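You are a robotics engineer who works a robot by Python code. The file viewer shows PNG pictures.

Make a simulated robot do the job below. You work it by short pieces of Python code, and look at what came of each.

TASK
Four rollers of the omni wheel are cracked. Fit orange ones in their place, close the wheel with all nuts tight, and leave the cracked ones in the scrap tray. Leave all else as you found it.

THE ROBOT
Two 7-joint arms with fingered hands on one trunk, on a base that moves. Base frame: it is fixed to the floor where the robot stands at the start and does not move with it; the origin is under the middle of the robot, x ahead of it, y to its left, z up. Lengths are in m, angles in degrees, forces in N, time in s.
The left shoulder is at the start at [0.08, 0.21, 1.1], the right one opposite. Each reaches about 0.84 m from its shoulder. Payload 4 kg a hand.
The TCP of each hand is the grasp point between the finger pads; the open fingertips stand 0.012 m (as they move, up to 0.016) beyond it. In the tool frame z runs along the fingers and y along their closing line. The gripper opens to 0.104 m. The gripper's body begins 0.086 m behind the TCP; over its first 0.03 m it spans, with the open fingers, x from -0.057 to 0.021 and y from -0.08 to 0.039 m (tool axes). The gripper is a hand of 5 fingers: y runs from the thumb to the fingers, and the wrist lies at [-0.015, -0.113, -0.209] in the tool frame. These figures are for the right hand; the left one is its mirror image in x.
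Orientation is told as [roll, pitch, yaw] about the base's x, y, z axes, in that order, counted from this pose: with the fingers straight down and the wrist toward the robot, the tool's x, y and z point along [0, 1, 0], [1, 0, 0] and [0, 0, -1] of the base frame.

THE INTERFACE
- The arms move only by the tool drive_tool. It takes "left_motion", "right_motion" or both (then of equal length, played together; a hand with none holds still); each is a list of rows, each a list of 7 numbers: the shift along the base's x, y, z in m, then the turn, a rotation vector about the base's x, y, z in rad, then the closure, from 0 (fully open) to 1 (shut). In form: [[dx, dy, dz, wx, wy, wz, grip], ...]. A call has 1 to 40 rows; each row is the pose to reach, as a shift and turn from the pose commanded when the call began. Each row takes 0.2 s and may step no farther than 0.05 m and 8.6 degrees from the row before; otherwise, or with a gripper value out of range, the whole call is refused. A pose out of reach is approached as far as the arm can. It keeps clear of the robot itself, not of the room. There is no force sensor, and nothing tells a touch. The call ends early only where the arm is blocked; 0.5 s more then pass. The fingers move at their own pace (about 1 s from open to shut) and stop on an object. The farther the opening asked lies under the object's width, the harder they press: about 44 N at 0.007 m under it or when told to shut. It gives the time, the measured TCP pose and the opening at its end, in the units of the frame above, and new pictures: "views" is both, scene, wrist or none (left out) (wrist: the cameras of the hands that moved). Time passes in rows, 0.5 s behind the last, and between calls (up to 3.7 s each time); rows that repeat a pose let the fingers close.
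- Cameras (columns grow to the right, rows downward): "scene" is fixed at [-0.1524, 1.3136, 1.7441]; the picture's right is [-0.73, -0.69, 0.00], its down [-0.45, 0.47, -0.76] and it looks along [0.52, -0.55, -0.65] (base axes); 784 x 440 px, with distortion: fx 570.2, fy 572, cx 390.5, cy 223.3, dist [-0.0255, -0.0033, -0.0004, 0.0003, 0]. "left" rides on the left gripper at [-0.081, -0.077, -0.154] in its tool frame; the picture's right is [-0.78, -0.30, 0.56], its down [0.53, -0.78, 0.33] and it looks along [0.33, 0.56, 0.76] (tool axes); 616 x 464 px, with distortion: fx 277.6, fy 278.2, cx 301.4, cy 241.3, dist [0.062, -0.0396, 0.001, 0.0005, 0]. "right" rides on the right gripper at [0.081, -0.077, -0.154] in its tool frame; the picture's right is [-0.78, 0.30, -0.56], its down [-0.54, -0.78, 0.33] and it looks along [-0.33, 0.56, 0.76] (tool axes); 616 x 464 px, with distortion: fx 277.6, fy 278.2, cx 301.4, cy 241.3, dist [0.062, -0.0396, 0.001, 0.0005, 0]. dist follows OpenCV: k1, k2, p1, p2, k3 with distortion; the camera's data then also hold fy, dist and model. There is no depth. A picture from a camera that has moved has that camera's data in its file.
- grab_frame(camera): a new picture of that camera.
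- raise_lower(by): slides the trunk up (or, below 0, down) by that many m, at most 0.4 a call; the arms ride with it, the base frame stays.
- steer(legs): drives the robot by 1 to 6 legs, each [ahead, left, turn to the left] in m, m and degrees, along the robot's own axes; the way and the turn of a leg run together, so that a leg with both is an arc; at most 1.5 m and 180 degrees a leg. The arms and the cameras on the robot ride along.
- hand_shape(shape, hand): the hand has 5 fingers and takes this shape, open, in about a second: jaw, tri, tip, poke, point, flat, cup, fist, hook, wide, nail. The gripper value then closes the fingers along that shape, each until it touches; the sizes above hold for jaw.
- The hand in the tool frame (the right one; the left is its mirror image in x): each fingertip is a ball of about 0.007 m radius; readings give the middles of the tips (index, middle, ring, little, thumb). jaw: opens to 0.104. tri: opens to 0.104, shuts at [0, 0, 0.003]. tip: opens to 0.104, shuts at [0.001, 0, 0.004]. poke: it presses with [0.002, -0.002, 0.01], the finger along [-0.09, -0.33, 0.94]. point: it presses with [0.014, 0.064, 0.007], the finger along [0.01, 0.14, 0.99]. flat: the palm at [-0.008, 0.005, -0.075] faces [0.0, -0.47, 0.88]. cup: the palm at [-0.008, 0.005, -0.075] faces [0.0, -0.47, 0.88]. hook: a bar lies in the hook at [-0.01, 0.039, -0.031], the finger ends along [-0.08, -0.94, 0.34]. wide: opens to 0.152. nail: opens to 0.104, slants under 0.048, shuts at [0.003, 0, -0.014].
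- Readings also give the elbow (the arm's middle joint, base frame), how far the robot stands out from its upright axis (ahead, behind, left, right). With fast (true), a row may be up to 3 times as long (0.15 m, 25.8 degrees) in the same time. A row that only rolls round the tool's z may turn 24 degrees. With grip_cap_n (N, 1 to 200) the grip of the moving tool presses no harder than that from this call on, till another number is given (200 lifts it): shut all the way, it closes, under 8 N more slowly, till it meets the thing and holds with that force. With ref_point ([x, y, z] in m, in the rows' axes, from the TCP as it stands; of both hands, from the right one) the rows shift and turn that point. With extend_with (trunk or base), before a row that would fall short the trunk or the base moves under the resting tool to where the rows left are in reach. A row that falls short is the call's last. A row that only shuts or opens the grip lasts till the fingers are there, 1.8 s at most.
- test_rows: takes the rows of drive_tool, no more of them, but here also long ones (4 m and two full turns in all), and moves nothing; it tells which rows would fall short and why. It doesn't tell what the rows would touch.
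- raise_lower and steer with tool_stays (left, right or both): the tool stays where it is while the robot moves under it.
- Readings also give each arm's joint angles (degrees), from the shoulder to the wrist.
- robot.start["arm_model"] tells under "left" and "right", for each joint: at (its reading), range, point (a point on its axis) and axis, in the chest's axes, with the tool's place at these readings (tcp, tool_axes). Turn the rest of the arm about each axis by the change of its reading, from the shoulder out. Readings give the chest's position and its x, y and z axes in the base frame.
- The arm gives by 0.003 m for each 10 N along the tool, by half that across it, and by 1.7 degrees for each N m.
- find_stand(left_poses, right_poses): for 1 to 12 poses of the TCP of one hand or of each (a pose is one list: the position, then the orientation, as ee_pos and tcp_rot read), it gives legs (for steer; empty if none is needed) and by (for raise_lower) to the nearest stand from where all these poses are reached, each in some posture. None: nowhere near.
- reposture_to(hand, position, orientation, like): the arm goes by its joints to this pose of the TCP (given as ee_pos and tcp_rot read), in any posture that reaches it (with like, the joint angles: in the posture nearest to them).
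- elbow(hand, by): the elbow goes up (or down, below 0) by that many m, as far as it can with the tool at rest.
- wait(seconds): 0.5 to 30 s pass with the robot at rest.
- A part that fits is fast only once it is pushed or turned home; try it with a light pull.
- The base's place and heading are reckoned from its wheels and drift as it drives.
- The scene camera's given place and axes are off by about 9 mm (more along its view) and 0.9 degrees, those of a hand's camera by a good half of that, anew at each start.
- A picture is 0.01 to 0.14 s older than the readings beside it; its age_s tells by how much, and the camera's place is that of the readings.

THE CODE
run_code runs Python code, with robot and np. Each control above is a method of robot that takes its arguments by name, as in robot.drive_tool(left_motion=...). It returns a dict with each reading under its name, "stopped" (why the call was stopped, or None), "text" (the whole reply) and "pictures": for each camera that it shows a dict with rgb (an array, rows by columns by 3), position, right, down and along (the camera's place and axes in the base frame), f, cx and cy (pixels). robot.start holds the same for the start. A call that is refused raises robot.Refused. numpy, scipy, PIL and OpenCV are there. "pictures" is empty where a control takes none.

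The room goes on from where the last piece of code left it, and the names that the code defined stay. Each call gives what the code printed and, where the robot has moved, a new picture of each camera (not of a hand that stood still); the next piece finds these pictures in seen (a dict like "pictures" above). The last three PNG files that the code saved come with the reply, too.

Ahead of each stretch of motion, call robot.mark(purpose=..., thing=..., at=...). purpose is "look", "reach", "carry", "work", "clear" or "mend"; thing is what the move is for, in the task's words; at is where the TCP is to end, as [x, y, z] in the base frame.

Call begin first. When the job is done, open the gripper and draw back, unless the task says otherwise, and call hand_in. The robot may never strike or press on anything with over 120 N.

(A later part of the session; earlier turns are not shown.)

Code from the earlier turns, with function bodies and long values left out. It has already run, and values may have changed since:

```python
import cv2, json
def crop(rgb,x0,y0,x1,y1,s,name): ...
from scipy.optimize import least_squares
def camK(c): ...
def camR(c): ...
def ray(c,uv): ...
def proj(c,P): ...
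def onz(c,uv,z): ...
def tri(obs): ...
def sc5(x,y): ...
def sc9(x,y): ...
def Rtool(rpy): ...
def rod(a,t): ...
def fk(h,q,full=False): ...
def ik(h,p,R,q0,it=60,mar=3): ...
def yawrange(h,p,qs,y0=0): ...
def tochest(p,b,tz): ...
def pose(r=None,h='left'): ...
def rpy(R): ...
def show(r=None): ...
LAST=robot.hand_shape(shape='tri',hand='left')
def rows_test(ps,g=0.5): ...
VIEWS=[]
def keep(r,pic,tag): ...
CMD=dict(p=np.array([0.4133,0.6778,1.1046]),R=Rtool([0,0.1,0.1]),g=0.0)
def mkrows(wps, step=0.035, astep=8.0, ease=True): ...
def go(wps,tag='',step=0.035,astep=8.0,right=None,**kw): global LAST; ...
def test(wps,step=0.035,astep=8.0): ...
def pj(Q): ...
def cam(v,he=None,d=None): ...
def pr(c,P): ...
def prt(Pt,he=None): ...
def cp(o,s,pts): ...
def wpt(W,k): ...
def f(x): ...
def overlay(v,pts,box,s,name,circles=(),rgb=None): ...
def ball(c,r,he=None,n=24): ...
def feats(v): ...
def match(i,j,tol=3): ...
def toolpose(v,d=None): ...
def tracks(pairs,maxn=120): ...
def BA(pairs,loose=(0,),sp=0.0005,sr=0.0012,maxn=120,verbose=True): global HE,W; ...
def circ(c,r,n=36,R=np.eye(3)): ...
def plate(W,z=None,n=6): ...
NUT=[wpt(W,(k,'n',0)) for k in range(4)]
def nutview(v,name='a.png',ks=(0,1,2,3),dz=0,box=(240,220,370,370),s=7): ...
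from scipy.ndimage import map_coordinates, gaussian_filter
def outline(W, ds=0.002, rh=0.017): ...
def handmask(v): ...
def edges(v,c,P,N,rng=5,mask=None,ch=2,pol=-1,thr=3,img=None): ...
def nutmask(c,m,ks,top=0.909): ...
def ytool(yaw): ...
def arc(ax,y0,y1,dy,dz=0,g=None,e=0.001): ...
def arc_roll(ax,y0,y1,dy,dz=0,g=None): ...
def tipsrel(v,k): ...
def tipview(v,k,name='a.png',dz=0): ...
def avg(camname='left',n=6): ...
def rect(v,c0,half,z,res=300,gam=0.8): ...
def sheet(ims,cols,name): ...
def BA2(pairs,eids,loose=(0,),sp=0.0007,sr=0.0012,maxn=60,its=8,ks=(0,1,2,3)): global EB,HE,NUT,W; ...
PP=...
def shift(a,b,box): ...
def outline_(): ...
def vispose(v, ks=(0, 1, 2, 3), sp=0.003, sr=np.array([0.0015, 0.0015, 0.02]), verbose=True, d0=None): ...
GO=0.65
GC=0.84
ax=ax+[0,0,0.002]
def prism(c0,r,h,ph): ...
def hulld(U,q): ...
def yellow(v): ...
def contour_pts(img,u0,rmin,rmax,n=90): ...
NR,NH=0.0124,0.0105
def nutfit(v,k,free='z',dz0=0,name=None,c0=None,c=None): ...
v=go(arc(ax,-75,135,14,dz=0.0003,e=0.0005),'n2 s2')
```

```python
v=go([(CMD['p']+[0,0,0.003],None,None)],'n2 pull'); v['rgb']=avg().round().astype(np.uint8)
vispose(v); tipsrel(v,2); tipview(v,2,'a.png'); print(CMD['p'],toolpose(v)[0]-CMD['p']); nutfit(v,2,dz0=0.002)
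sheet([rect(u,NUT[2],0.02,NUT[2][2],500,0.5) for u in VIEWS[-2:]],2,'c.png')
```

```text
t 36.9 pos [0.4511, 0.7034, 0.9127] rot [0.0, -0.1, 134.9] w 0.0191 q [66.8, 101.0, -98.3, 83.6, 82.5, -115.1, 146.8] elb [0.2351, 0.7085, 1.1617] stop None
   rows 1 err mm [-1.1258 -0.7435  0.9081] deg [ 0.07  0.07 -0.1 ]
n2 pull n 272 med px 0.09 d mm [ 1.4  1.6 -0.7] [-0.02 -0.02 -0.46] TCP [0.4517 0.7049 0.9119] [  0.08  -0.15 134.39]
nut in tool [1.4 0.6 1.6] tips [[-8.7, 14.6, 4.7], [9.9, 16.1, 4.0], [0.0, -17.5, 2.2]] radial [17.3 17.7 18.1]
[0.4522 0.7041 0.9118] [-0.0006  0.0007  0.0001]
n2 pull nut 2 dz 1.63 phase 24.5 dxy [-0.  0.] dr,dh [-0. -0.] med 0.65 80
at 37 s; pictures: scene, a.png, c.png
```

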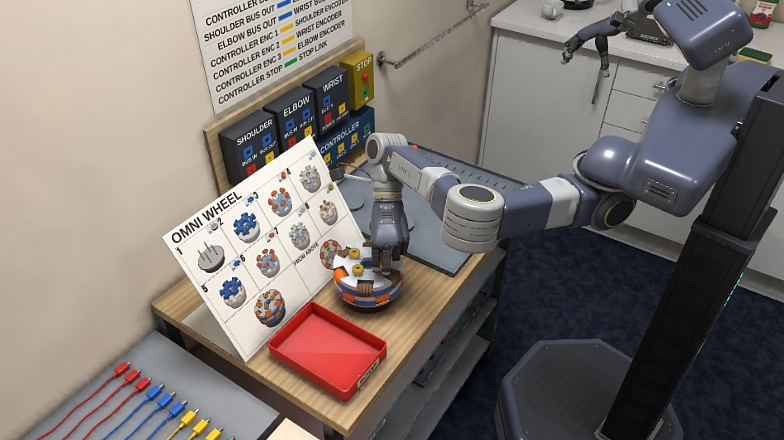

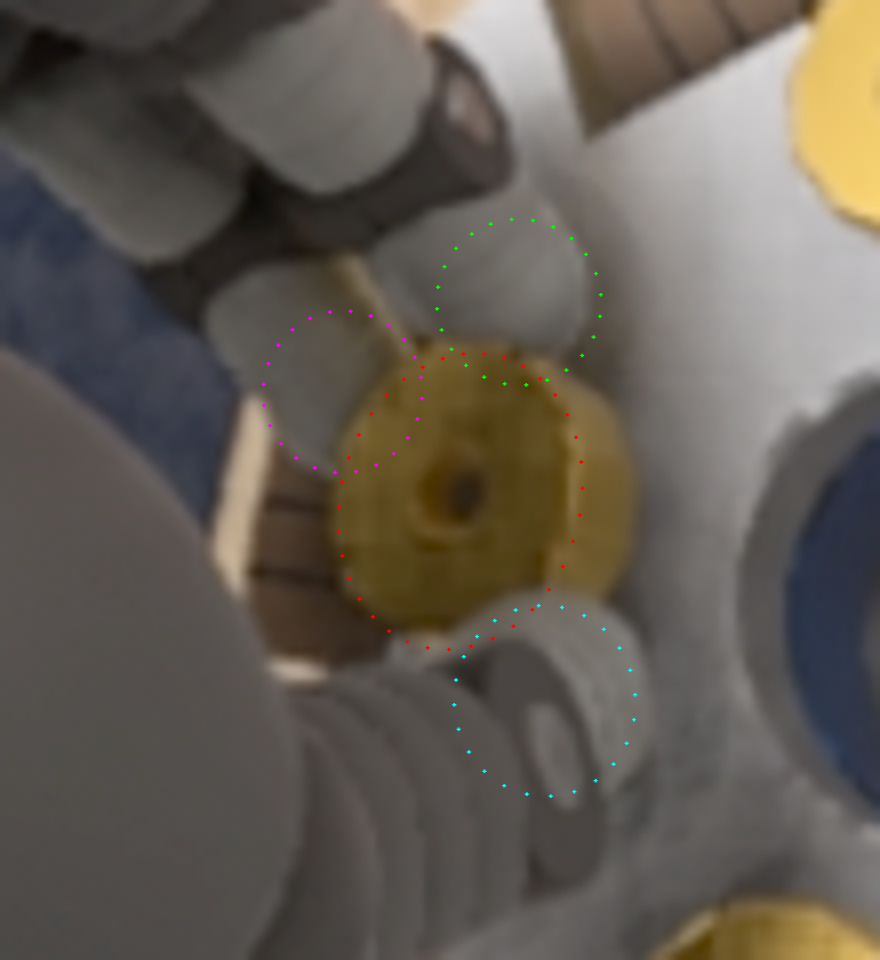

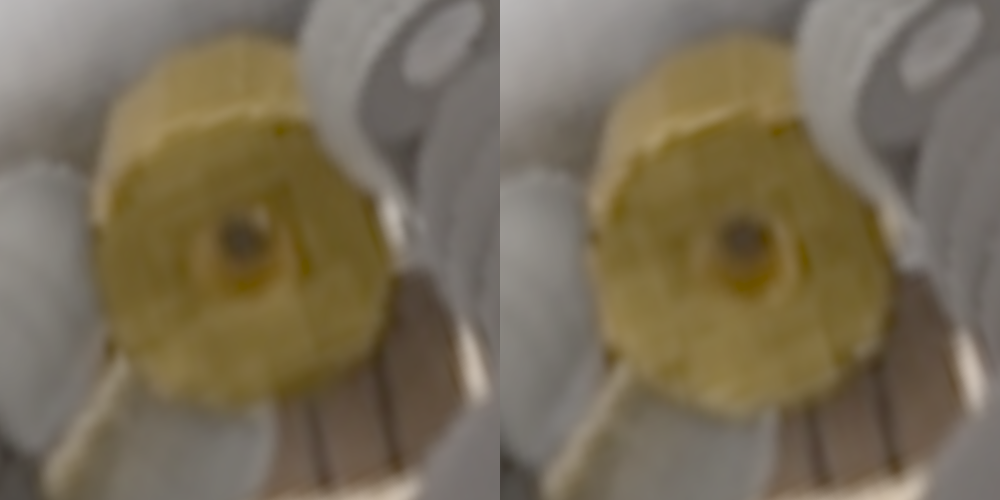

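```python
def stroke(k,ax,y0=-90,y1=135,cap=6,lift=0.003,gc=GC,dy=15,tag='',dz0=0.002,back=True):
    # open, swing back, close, turn
    ynow=rpy(CMD['R'])[2]
    if back:
        v=go([(None,None,GO)]+arc(ax,ynow,y0,19,e=0.0005),tag+' back'); v['rgb']=avg(n=3).round().astype(np.uint8)
        vispose(v,KS); tipsrel(v,k); nutfit(v,k,dz0=dz0); tipview(v,k,'a.png')
    v=go([(None,None,gc)]+arc(ax,y0,y1,dy,dz=lift,e=0.0005),tag,grip_cap_n=cap); v['rgb']=avg(n=3).round().astype(np.uint8)
    vispose(v,KS); tipsrel(v,k); tipview(v,k,'b.png'); print(CMD['p'],toolpose(v)[0]-CMD['p']); nutfit(v,k,dz0=dz0)
    return v
KS=(0,1,2,3)
ax=np.array([0.4517,0.7042,0.9088])
v=stroke(2,ax,lift=0.0035,tag='n2 s3')
```

```text
Traceback (most recent call last):
  File "code37", line 13, in <module>
    v=stroke(2,ax,lift=0.0035,tag='n2 s3')
  File "code37", line 6, in stroke
    v=go([(None,None,GO)]+arc(ax,ynow,y0,19,e=0.0005),tag+' back'); v['rgb']=avg(n=3).round().astype(np.uint8)
  File "code9", line 28, in go
    LAST=robot.drive_tool(left_motion=rows,views='wrist',**kw)
Refused: row 2 steps farther than a row can; nothing moved
at 37 s; pictures: scene
```

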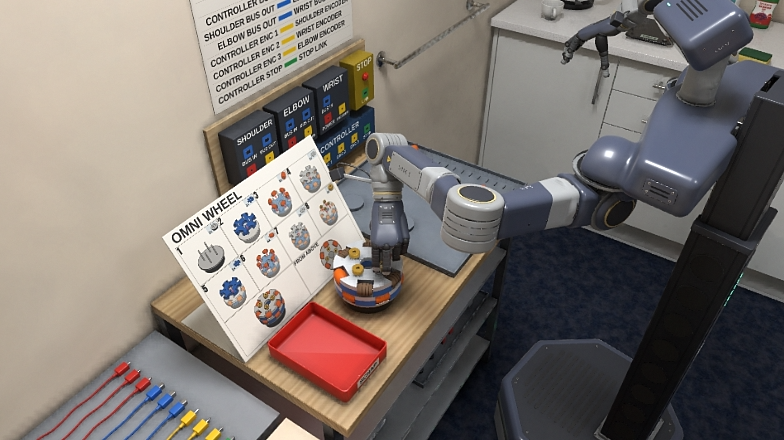

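```python
def roll(p0,p1,y0,y1,dy,g=None):
    n=int(np.ceil(abs(y1-y0)/dy-1e-9)); p0=np.array(p0);p1=np.array(p1)
    return [(p0+(p1-p0)*i/n,[0,0,y0+(y1-y0)*i/n],g,None,24) for i in range(1,n+1)]
def stroke(k,ax,y0=-90,y1=135,cap=6,lift=0.003,gc=GC,dy=15,tag='',dz0=0.002,back=True):
    ynow=rpy(CMD['R'])[2]
    if back:
        v=go([(None,None,GO)]+roll(CMD['p'],ax,ynow,y0,19),tag+' back'); v['rgb']=avg(n=3).round().astype(np.uint8)
        vispose(v,KS); tipsrel(v,k); nutfit(v,k,dz0=dz0); tipview(v,k,'a.png')
    v=go([(None,None,gc)]+roll(ax,ax+[0,0,lift],y0,y1,dy),tag,grip_cap_n=cap); v['rgb']=avg(n=3).round().astype(np.uint8)
    vispose(v,KS); tipsrel(v,k); tipview(v,k,'b.png'); print(CMD['p'],toolpose(v)[0]-CMD['p']); nutfit(v,k,dz0=dz0)
    return v
ax=np.array([0.4515,0.7042,0.9088])
v=stroke(2,ax,lift=0.0035,tag='n2 s3')
```

```text
t 41.0 pos [0.4496, 0.704, 0.9108] rot [0.1, -0.2, -89.9] w 0.0374 q [78.8, 88.2, -82.0, 58.3, 120.5, -107.2, -103.4] elb [0.18, 0.7291, 1.087] stop None
   rows 13 err mm [-1.9 -0.2  2. ] deg [-0.2 -0.1  0.1]
n2 s3 back n 197 med px 0.07 d mm [ 1.1  1.1 -0.3] [ 0.   -0.02 -0.57] TCP [0.4506 0.7041 0.9107] [  0.09  -0.25 -90.48]
nut in tool [-0.3 -0.2  0.4] tips [[-8.6, 25.1, 3.4], [8.7, 24.6, 4.3], [-0.5, -26.4, 2.8]] radial [26.6 26.4 26.2]
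n2 s3 back nut 2 dz 0.31 phase 26.1 dxy [0. 0.] dr,dh [-0. -0.] med 0.49 90
t 45.3 pos [0.4521, 0.7037, 0.9142] rot [-0.3, -0.1, 134.9] w 0.0177 q [66.9, 101.0, -98.0, 84.0, 82.3, -115.1, 147.0] elb [0.236, 0.7093, 1.1618] stop None
   rows 16 err mm [ 0.6 -0.5  1.9] deg [ 0.28 -0.14 -0.1 ]
n2 s3 n 269 med px 0.11 d mm [ 0.6  0.2 -0.4] [-0.01 -0.03 -0.7 ] TCP [0.4519 0.7048 0.913 ] [ -0.29  -0.1  134.1 ]
nut in tool [1.5 0.8 2.7] tips [[-9.4, 15.1, 4.1], [7.7, 16.8, 4.4], [-0.2, -16.7, 3.2]] radial [18.  17.2 17.5]
[0.4515 0.7042 0.9123] [0.0004 0.0006 0.0007]
n2 s3 nut 2 dz 1.72 phase 24.2 dxy [-0.  0.] dr,dh [-0. -0.] med 0.48 72
at 45 s; pictures: scene, a.png, b.png
```

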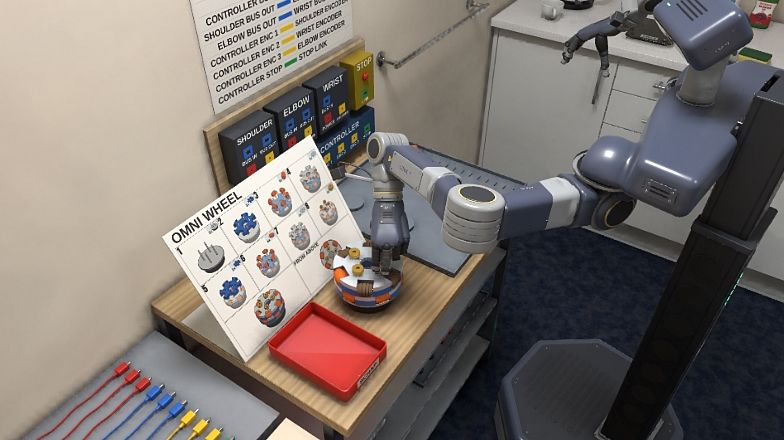

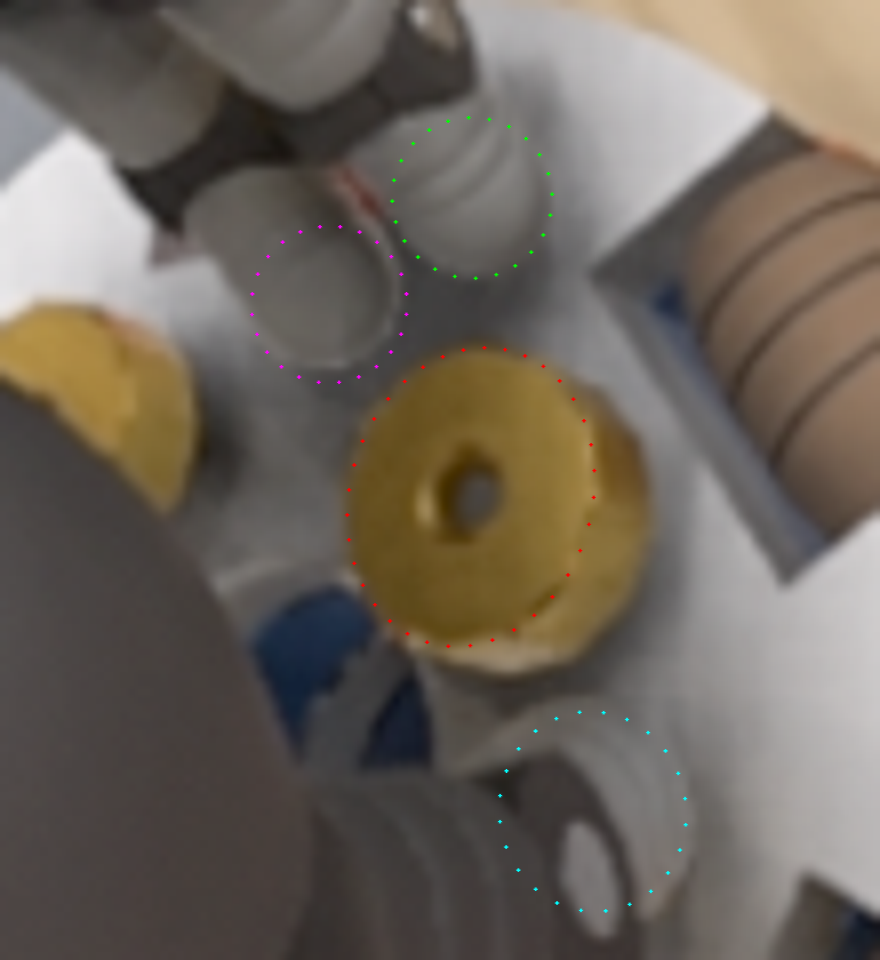

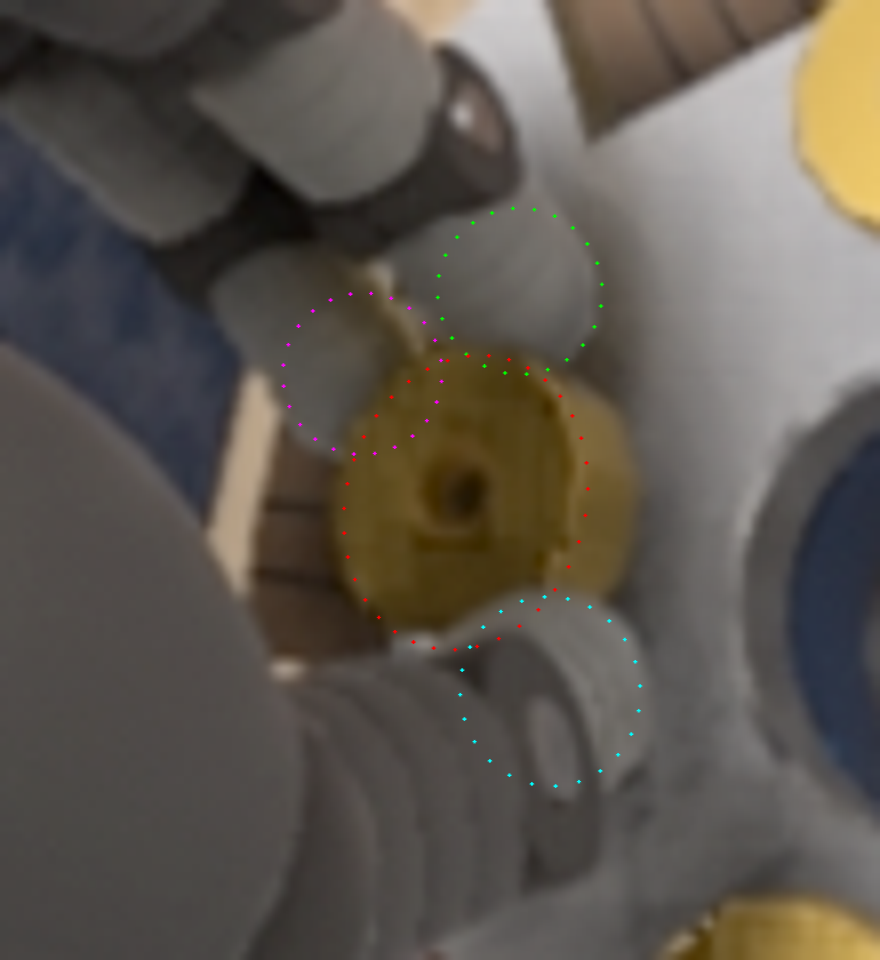

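```python
NR,NH=0.0123,0.0095
for i,u in enumerate(VIEWS):
    if u['tag'] in('a3','n2 open','n2 back1','n2 s3 back'): nutfit(u,2)
ax=np.array([0.4513,0.7043,0.9093])
v=stroke(2,ax,lift=0.0035,tag='n2 s4')
```

```text
a3 nut 2 dz 0.45 phase 10.3 dxy [0. 0.] dr,dh [-0. -0.] med 0.19 90
n2 open nut 2 dz 0.44 phase 10.6 dxy [0. 0.] dr,dh [-0. -0.] med 0.21 90
n2 back1 nut 2 dz -0.30 phase 24.1 dxy [0. 0.] dr,dh [ 0. -0.] med 0.23 90
n2 s3 back nut 2 dz 0.30 phase 27.8 dxy [0. 0.] dr,dh [0. 0.] med 0.26 90
t 49.4 pos [0.4491, 0.7041, 0.911] rot [0.0, -0.2, -90.0] w 0.0366 q [78.9, 89.1, -82.0, 58.3, 121.4, -107.5, -103.3] elb [0.1778, 0.7304, 1.0866] stop None
   rows 13 err mm [-2.2 -0.2  1.7] deg [-0.2 -0.  -0. ]
n2 s4 back n 203 med px 0.09 d mm [ 2.1  0.7 -0.2] [ 0.03 -0.06 -0.54] TCP [0.4508 0.7045 0.912 ] [  0.09  -0.15 -90.55]
nut in tool [-0.5  0.2  1.6] tips [[-8.9, 25.3, 4.0], [8.3, 25.0, 3.6], [0.5, -25.6, 3.3]] radial [26.5 26.3 25.8]
n2 s4 back nut 2 dz 0.95 phase 24.6 dxy [0. 0.] dr,dh [0. 0.] med 0.3 90
t 53.6 pos [0.4493, 0.7042, 0.9153] rot [-0.3, -0.1, 130.4] w 0.0182 q [68.2, 101.4, -96.3, 86.2, 80.3, -115.2, 143.4] elb [0.2305, 0.7106, 1.1551] stop None
   rows 16 err mm [-2.  -0.1  2.5] deg [ 0.28 -0.15 -4.6 ]
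time: 53.6
left_ee_pos: [0.4493, 0.7042, 0.9153]
left_tcp_rot: [-0.3, -0.1, 130.4]
left_grip_width: 0.0182
left_shape: tri
left_fingertips: [[-0.0091, 0.0153, 0.0047], [0.0081, 0.0155, 0.0039], [0.0254, -0.0035, -0.0655], [0.0369, -0.0066, -0.0713], [-0.0012, -0.0186, 0.0033]]
left_joint angles: [68.2, 101.4, -96.3, 86.2, 80.3, -115.2, 143.4]
left_elbow: [0.2305, 0.7106, 1.1551]
left hand out of reach, approached as far as the arm can: row 16 (row 16: the arm would meet the robot's body; short by 0.0 m and 4.0 degrees)
right_ee_pos: [0.4367, -0.0528, 1.1009]
right_tcp_rot: [-0.2, 0.0, 0.0]
right_grip_width: 0.1036
right_shape: jaw
right_fingertips: [[0.0058, 0.058, 0.0027], [-0.0103, 0.0586, 0.0036], [-0.0274, 0.0589, -0.0001], [-0.0438, 0.0568, -0.0187], [0.0003, -0.0586, 0.002]]
right_joint angles: [76.3, 101.3, -39.8, 114.3, 96.8, -102.7, 42.8]
right_elbow: [0.1994, -0.2841, 1.1375]
left joints allow a turn about the tool's z of: [0.0, 0.0]
trunk travel left (down, up): [-0.469, 0.371]
robot x, y, heading: [0.0604, 0.219, 0.1]
stands out: [0.508, 0.27, 0.555, 0.568]
chest position: [0.0621, 0.2218, 1.0957]
chest axes: [[1.0, 0.0016, -0.002], [-0.0016, 1.0, -0.0003], [0.002, 0.0003, 1.0]]
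n2 s4 n 282 med px 0.13 d mm [ 1.5  0.7 -0.8] [-0.04 -0.04 -0.94] TCP [0.4514 0.7049 0.9141] [ -0.28  -0.1  129.42]
nut in tool [1.3 0.3 3.7] tips [[-9.1, 15.3, 4.7], [8.1, 15.5, 3.9], [-1.2, -18.6, 3.3]] radial [18.3 16.7 19.1]
[0.4513 0.7043 0.9128] [0.0001 0.0006 0.0013]
n2 s4 nut 2 dz 2.18 phase 19.7 dxy [-0.  0.] dr,dh [-0. -0.] med 0.35 70
at 54 s; pictures: scene, left, a.png, b.png
```

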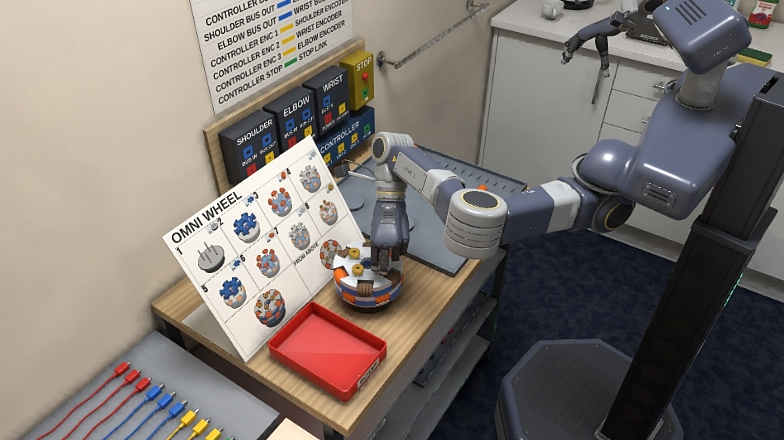

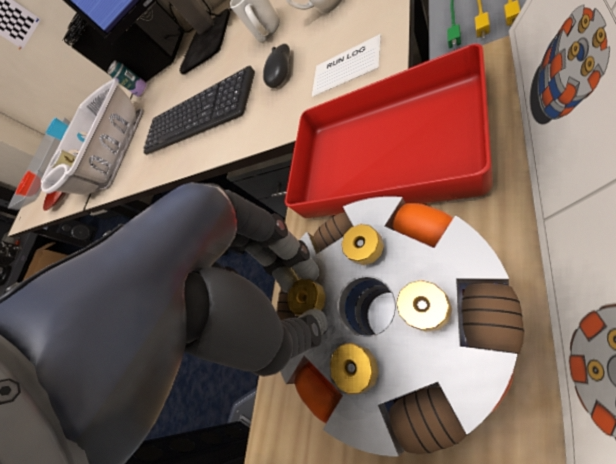

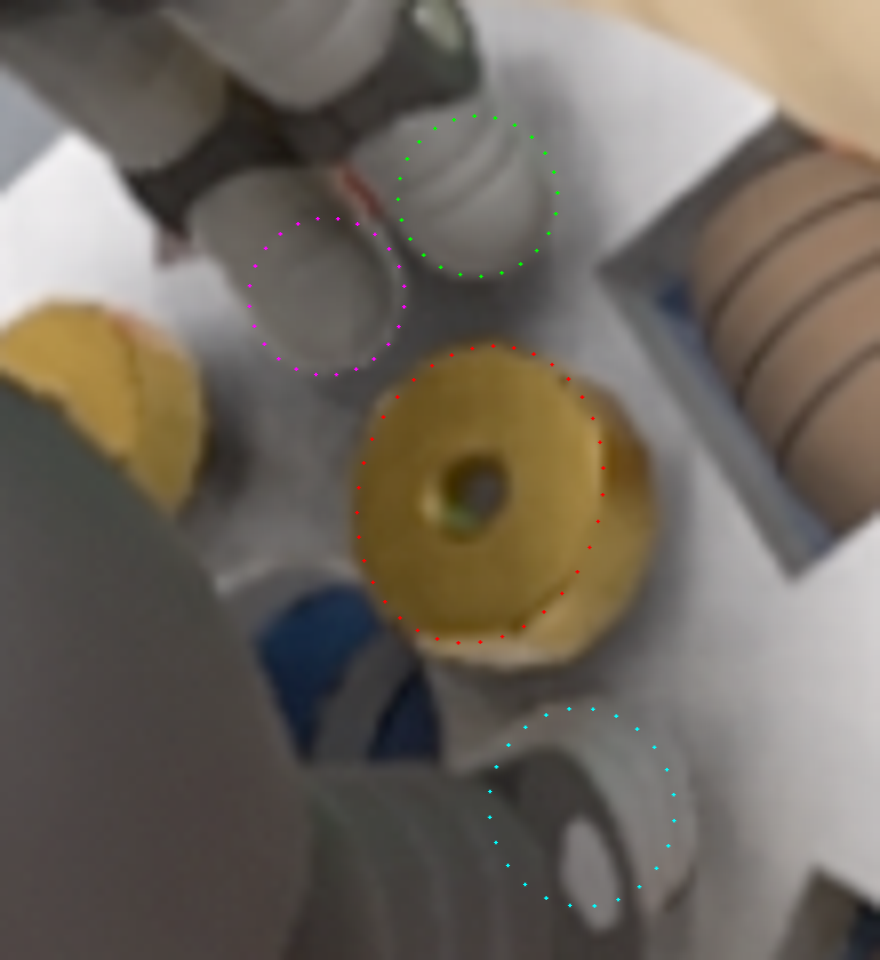

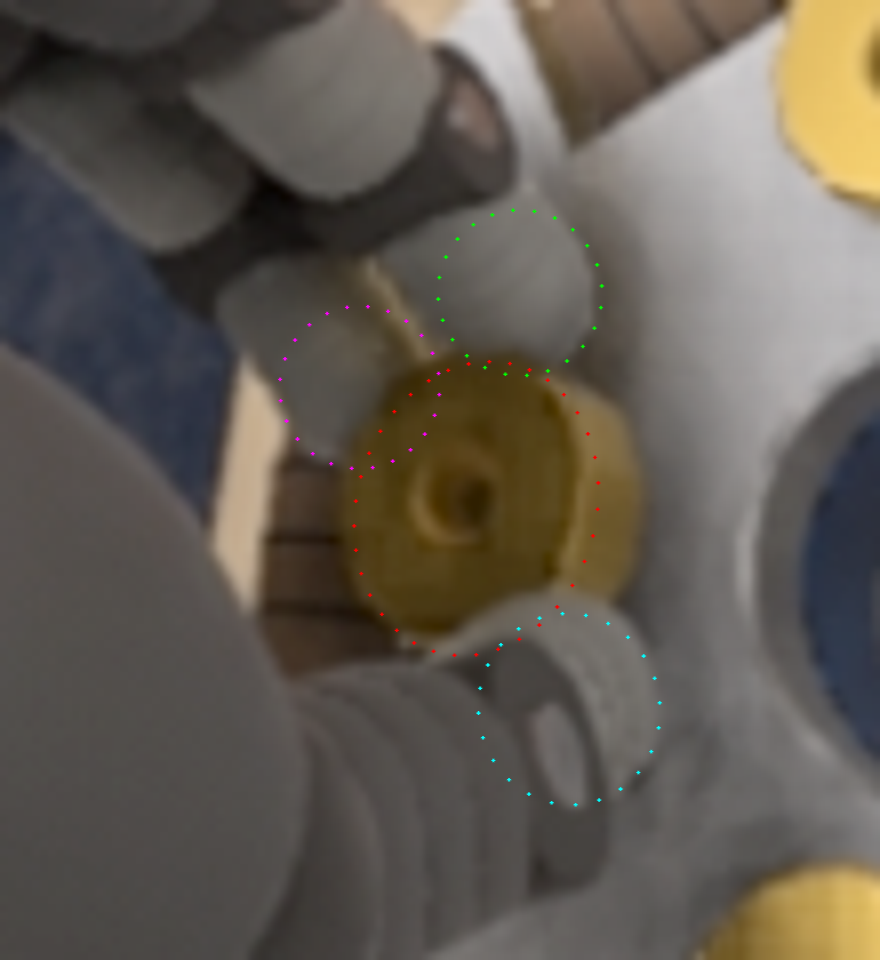

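```python
ax=np.array([0.4513,0.7043,0.9098])
v=go([(None,None,GO)]+roll(CMD['p'],ax,135,-95,19.2),'n2 s5 back'); v['rgb']=avg(n=3).round().astype(np.uint8)
vispose(v,KS); tipsrel(v,2); nutfit(v,2,dz0=0.002); tipview(v,2,'a.png')
```

```text
t 57.5 pos [0.4501, 0.7033, 0.9133] rot [-0.1, -0.2, -99.3] w 0.0372 q [75.5, 90.1, -84.1, 55.0, 120.9, -111.6, -111.8] elb [0.1957, 0.7267, 1.0965] stop None
   rows 13 err mm [-1.2 -1.   3.5] deg [-0.19  0.12 -4.3 ]
n2 s5 back n 177 med px 0.07 d mm [ 0.6  1.2 -0.5] [-0.   -0.04 -0.52] TCP [0.4506 0.7048 0.912 ] [ -0.09  -0.18 -99.79]
nut in tool [-0.2  0.6  1.7] tips [[-9.9, 25.4, 4.2], [8.9, 26.1, 4.2], [0.2, -26.1, 2.8]] radial [26.7 27.1 26.7]
n2 s5 back nut 2 dz 1.49 phase 16.9 dxy [0. 0.] dr,dh [0. 0.] med 0.3 90
at 58 s; pictures: scene, left, a.png
```

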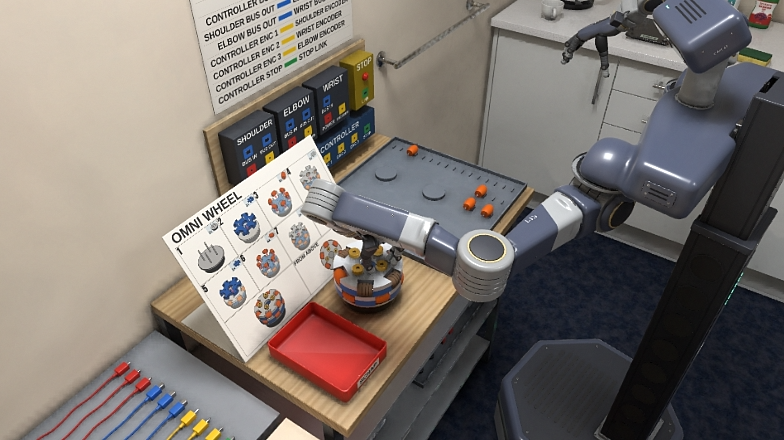

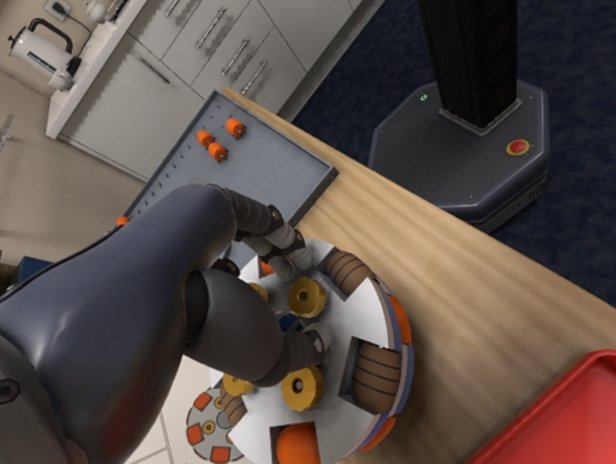

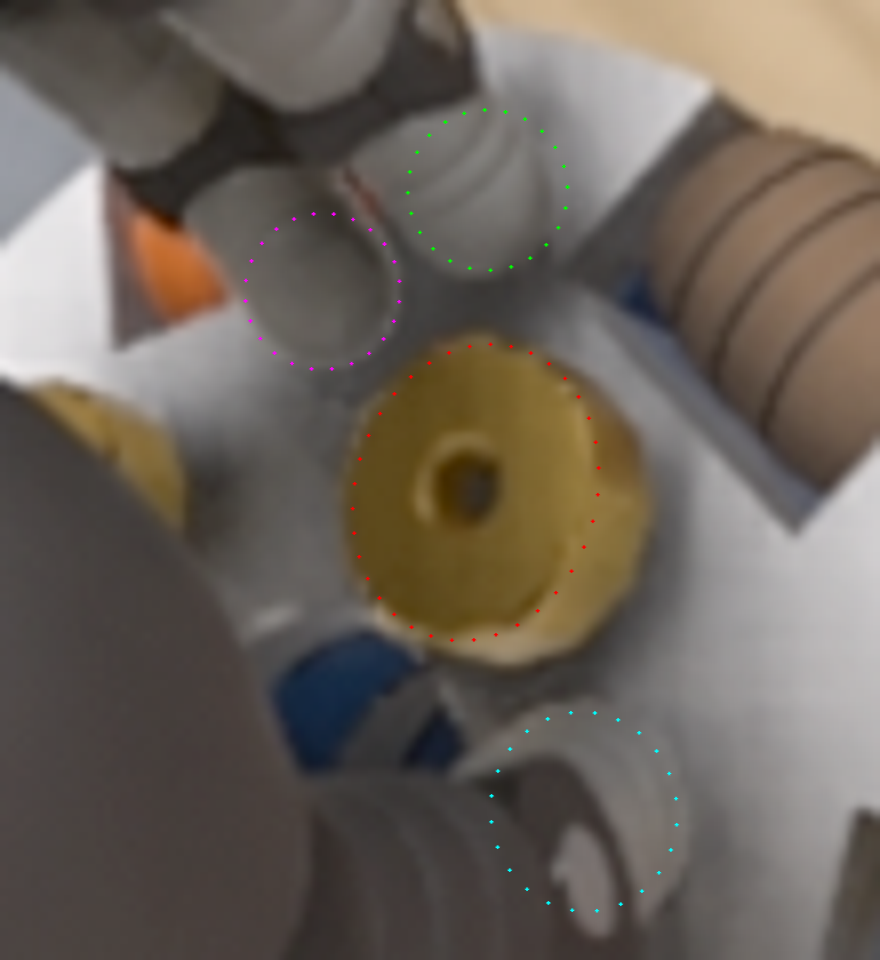

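```python
CMD['R']=Rtool([0,0,-99.4])
v=stroke(2,ax,y0=-99.4,y1=125,lift=0.0035,tag='n2 s5',back=False,dz0=0.003)
```

```text
t 62.2 pos [0.4503, 0.7036, 0.9129] rot [-0.1, 0.1, 125.0] w 0.02 q [69.6, 101.5, -95.6, 89.0, 78.4, -113.8, 139.4] elb [0.222, 0.7125, 1.1567] stop None
   rows 16 err mm [-1.  -0.7 -0.4] deg [-0.02 -0.14  0.  ]
n2 s5 n 296 med px 0.11 d mm [0.9 0.3 0.4] [-0.   -0.04 -0.58] TCP [0.451  0.7041 0.9141] [ -0.06   0.14 124.44]
nut in tool [0.5 0.6 3.7] tips [[-7.9, 16.5, 3.9], [8.9, 15.4, 3.6], [0.1, -17.1, 2.3]] radial [17.9 17.  17.7]
[0.4513 0.7043 0.9133] [-0.0003 -0.0002  0.0008]
n2 s5 nut 2 dz 2.75 phase 16.9 dxy [0. 0.] dr,dh [-0. -0.] med 0.35 67
at 62 s; pictures: scene, left, b.png
```

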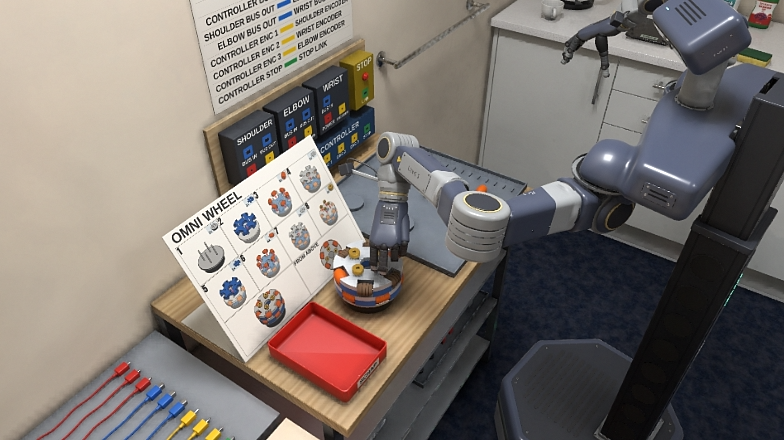

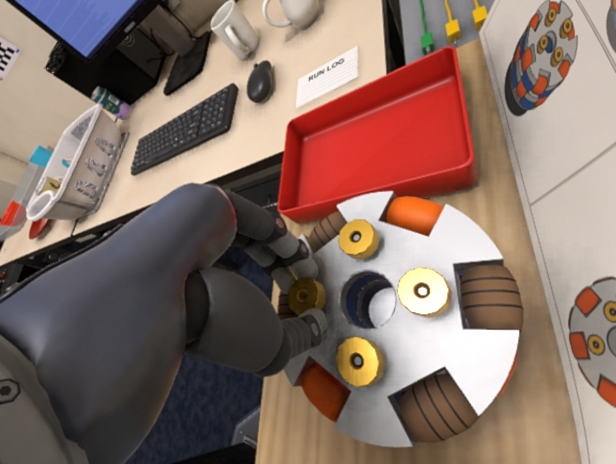

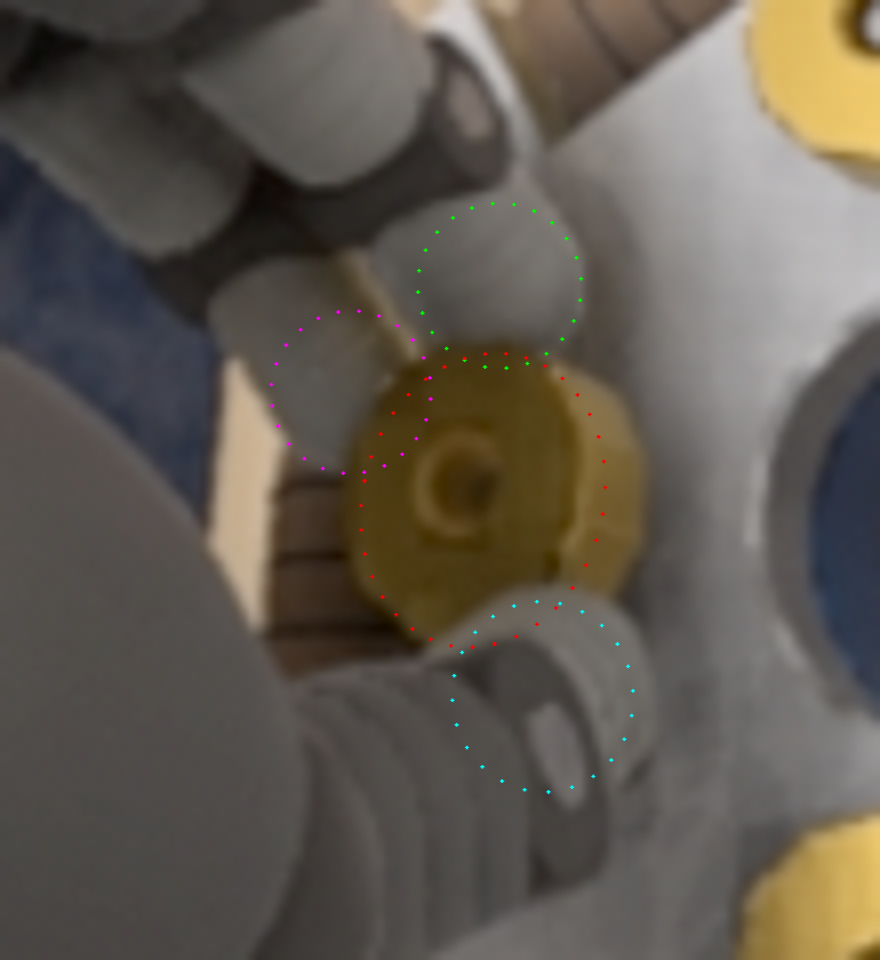

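```python
import io,contextlib
def quiet(f,*a,**k):
    with contextlib.redirect_stdout(io.StringIO()): return f(*a,**k)
def meas(v,k,dz0):
    v['rgb']=avg(n=3).round().astype(np.uint8); p,R=vispose(v,KS,verbose=False); c0,_,_,ph=quiet(nutfit,v,k,dz0=dz0)
    n=R.T@(c0-p); t=v['tips'][[0,1,4]]
    print('%-14s t %.1f dz %.2f ph %4.1f nut-in-tool'%(v['tag'],v['t'],(c0[2]-NUT[k][2])*1000,np.degrees(ph)%30),(n*1000).round(1),'err',((p-CMD['p'])*1000).round(1),'d',(v['d'][:2]*1000).round(1),'%.2f'%np.degrees(v['d'][5]),'rad',(np.linalg.norm(t[:,:2]-n[:2],axis=1)*1000).round(1),'thx %.1f'%(t[2,0]*1000),'yaw',LAST['left_tcp_rot'][2],'SHORT' if 'short' in LAST['text'] else '',LAST['stopped'] or '')
    return c0[2]-NUT[k][2]
def ok_(): return not('short' in LAST['text'] or LAST['stopped'])
dz=0.00275
for s in range(6,9):
    ax=np.array([0.4513,0.7043,0.9076+dz])
    v=quiet(go,[(None,None,GO)]+roll(CMD['p'],ax,rpy(CMD['R'])[2],-100,20.5),'n2 s%d back'%s); meas(v,2,dz)
    if not ok_(): break
    v=quiet(go,[(None,None,GC)]+roll(ax,ax+[0,0,0.0035],-100,125,17.4),'n2 s%d'%s); d2=meas(v,2,dz+0.001)
    jump=d2-dz; dz=d2
    if jump>0.0013 or not ok_(): break
tipview(v,2,'a.png',dz)
```

```text
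n2 s6 back     t 66.0 dz 1.77 ph 21.2 nut-in-tool [-0.7 -0.  -0. ] err [-0.3 -0.1  1.7] d [0.8 1. ] -0.35 rad [26.5 25.4 25.6] thx 0.1 yaw -99.9  
n2 s6          t 70.4 dz 3.30 ph 17.6 nut-in-tool [1.7 0.2 1.3] err [0.5 0.8 1.1] d [1.  0.1] -0.81 rad [18.2 17.9 18.2] thx 0.3 yaw 125.2  
n2 s7 back     t 74.3 dz 2.59 ph 15.6 nut-in-tool [0.3 0.8 0.2] err [-1.2  0.8  2.2] d [-0.1  1.1] -0.55 rad [25.8 25.5 26.9] thx 0.1 yaw -99.8  
n2 s7          t 78.3 dz 3.90 ph 21.3 nut-in-tool [1.3 0.1 1.4] err [0.1 0.7 1.3] d [1.1 0.3] -0.55 rad [17.1 16.4 18. ] thx 0.2 yaw 125.2  
n2 s8 back     t 82.4 dz 3.04 ph 14.7 nut-in-tool [0.1 0.9 1.9] err [-1.   1.   3.7] d [0.1 1.4] -0.60 rad [25.4 26.7 27.5] thx -1.3 yaw -99.8  
n2 s8          t 86.4 dz 5.91 ph 17.2 nut-in-tool [0.8 0.5 0.8] err [-0.  0.  2.] d [ 1.4 -0.3] -0.49 rad [18.  17.9 17. ] thx -0.5 yaw 125.2
at 86 s; pictures: scene, left, a.png
```

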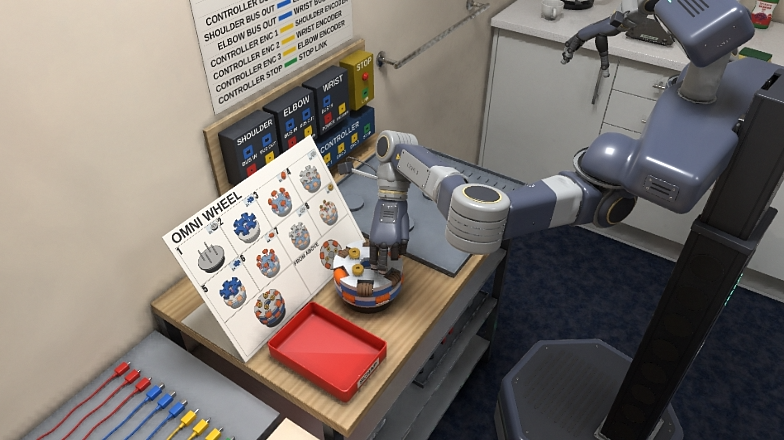

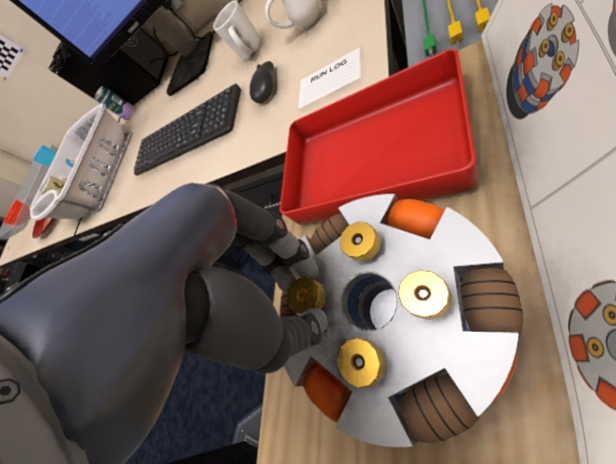

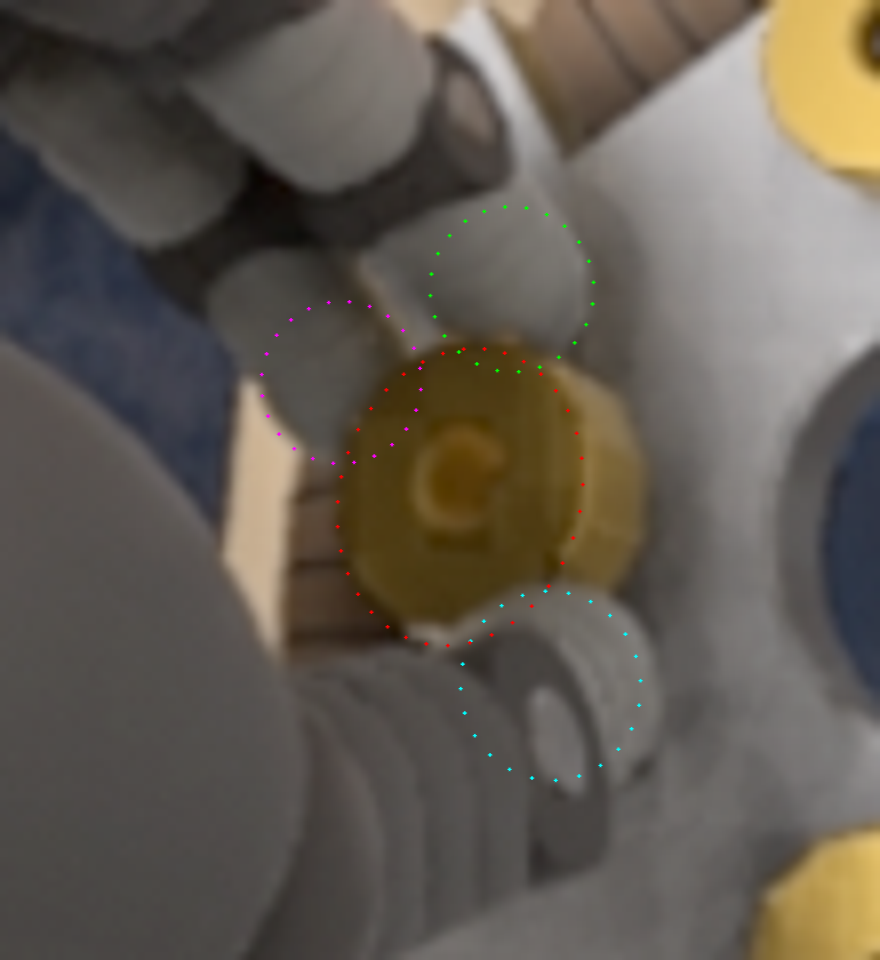

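```python
robot.mark(purpose='carry',thing='first nut to the mat',at=[0.425,0.495,0.818])
v=go([(CMD['p']+[0,0,0.012],None,None,0.004),(CMD['p']+[0,0,0.03],None,None,0.009)],'n2 lifted'); meas(v,2,0.036)
crop(v['rgb'],250,235,400,385,6.5,'a.png')
# static bundle (no wheel) for the bench
def static(v): 
    return cam(v,d=v.get('ds',np.zeros(6)))
for i in(0,1,2,3,4): 
    VIEWS[i]['ds']={0:[1,-1.2,-.4,.07,0,-.01],1:[-.4,.7,.1,-.05,0,.07],2:[-.2,-.1,-.2,-.03,.05,.12],3:[-.6,-.1,.6,-.13,.04,.28],4:[-.9,-.9,1,.05,.05,.14]}[i]*np.array([1e-3]*3+[np.pi/180]*3)
sel=(PP[:,2]>0.77)&(PP[:,2]<0.83)&(PP[:,0]<0.62)&(PP[:,1]>0.55); print(np.sort(PP[sel,2]))
def rectS(v,c0,half,z,res=500,gam=0.8):
    u=dict(v);u['d']=v.get('ds',np.zeros(6));return rect(u,c0,half,z,res,gam)
sheet([rectS(VIEWS[i],[0.5,0.3],0.13,0.803) for i in(0,2,3,10)],2,'b.png')
```

```text
t 87.9 pos [0.451, 0.7034, 0.9401] rot [0.0, -0.2, 125.2] w 0.0188 q [69.4, 101.7, -94.5, 88.5, 78.3, -115.1, 138.9] elb [0.2258, 0.7142, 1.1723] stop None
   rows 5 err mm [-0.3    -0.9    -4.9039] deg [0.16 0.12 0.2 ]
time: 87.9
left_ee_pos: [0.451, 0.7034, 0.9401]
left_tcp_rot: [0.0, -0.2, 125.2]
left_grip_width: 0.0188
left_shape: tri
left_fingertips: [[-0.0086, 0.0159, 0.0045], [0.0092, 0.0164, 0.003], [0.0248, -0.0045, -0.065], [0.0365, -0.0045, -0.0713], [0.0002, -0.0168, 0.0031]]
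left_joint angles: [69.4, 101.7, -94.5, 88.5, 78.3, -115.1, 138.9]
left_elbow: [0.2258, 0.7142, 1.1723]
left hand out of reach, approached as far as the arm can: row 5 (row 5: the arm would meet the robot's body; short by 0.007 m and 0.0 degrees)
right_ee_pos: [0.4375, -0.0514, 1.1012]
right_tcp_rot: [-0.1, 0.0, 0.0]
right_grip_width: 0.1036
right_shape: jaw
right_fingertips: [[0.0058, 0.058, 0.0027], [-0.0103, 0.0586, 0.0036], [-0.0274, 0.0589, -0.0001], [-0.0438, 0.0568, -0.0187], [0.0003, -0.0586, 0.002]]
right_joint angles: [76.8, 98.6, -41.5, 117.0, 94.9, -101.7, 43.2]
right_elbow: [0.1954, -0.2845, 1.1415]
left joints allow a turn about the tool's z of: [0.0, 0.0]
trunk travel left (down, up): [-0.485, 0.355]
robot x, y, heading: [0.0605, 0.219, 0.1]
stands out: [0.499, 0.27, 0.558, 0.571]
chest position: [0.0619, 0.2212, 1.1128]
chest axes: [[1.0, 0.0016, -0.002], [-0.0016, 1.0, -0.0003], [0.002, 0.0003, 1.0]]
n2 lifted      t 87.9 dz 28.83 ph 16.5 nut-in-tool [0.6 0.9 0.3] err [-0.  -0.4 -5.6] d [0.9 0.3] -0.50 rad [17.5 17.7 17.7] thx 0.2 yaw 125.2 SHORT 
[0.7712 0.7807 0.781  0.7823 0.7826 0.7837 0.7838 0.7838 0.7869 0.7912 0.7933 0.7934 0.7935 0.7935 0.7942 0.7944 0.795  0.7956 0.7957 0.7958 0.7964 0.7973
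 0.7975 0.798  0.7982 0.7982 0.7984 0.7984 0.7988 0.7991 0.7996 0.7996 0.7998 0.7998 0.7999 0.8    0.8003 0.8004 0.8005 0.8006 0.8009 0.801  0.8013 0.8014
 0.802  0.8022 0.8022 0.8023 0.8026 0.8029 0.8029 0.8032 0.8035 0.8041 0.8041 0.8045 0.8046 0.8046 0.8066 0.8069 0.8073 0.8075 0.8094 0.8108 0.8152 0.8214
 0.8237 0.8266 0.8266 0.8277]
at 88 s; pictures: scene, left, a.png, b.png
```

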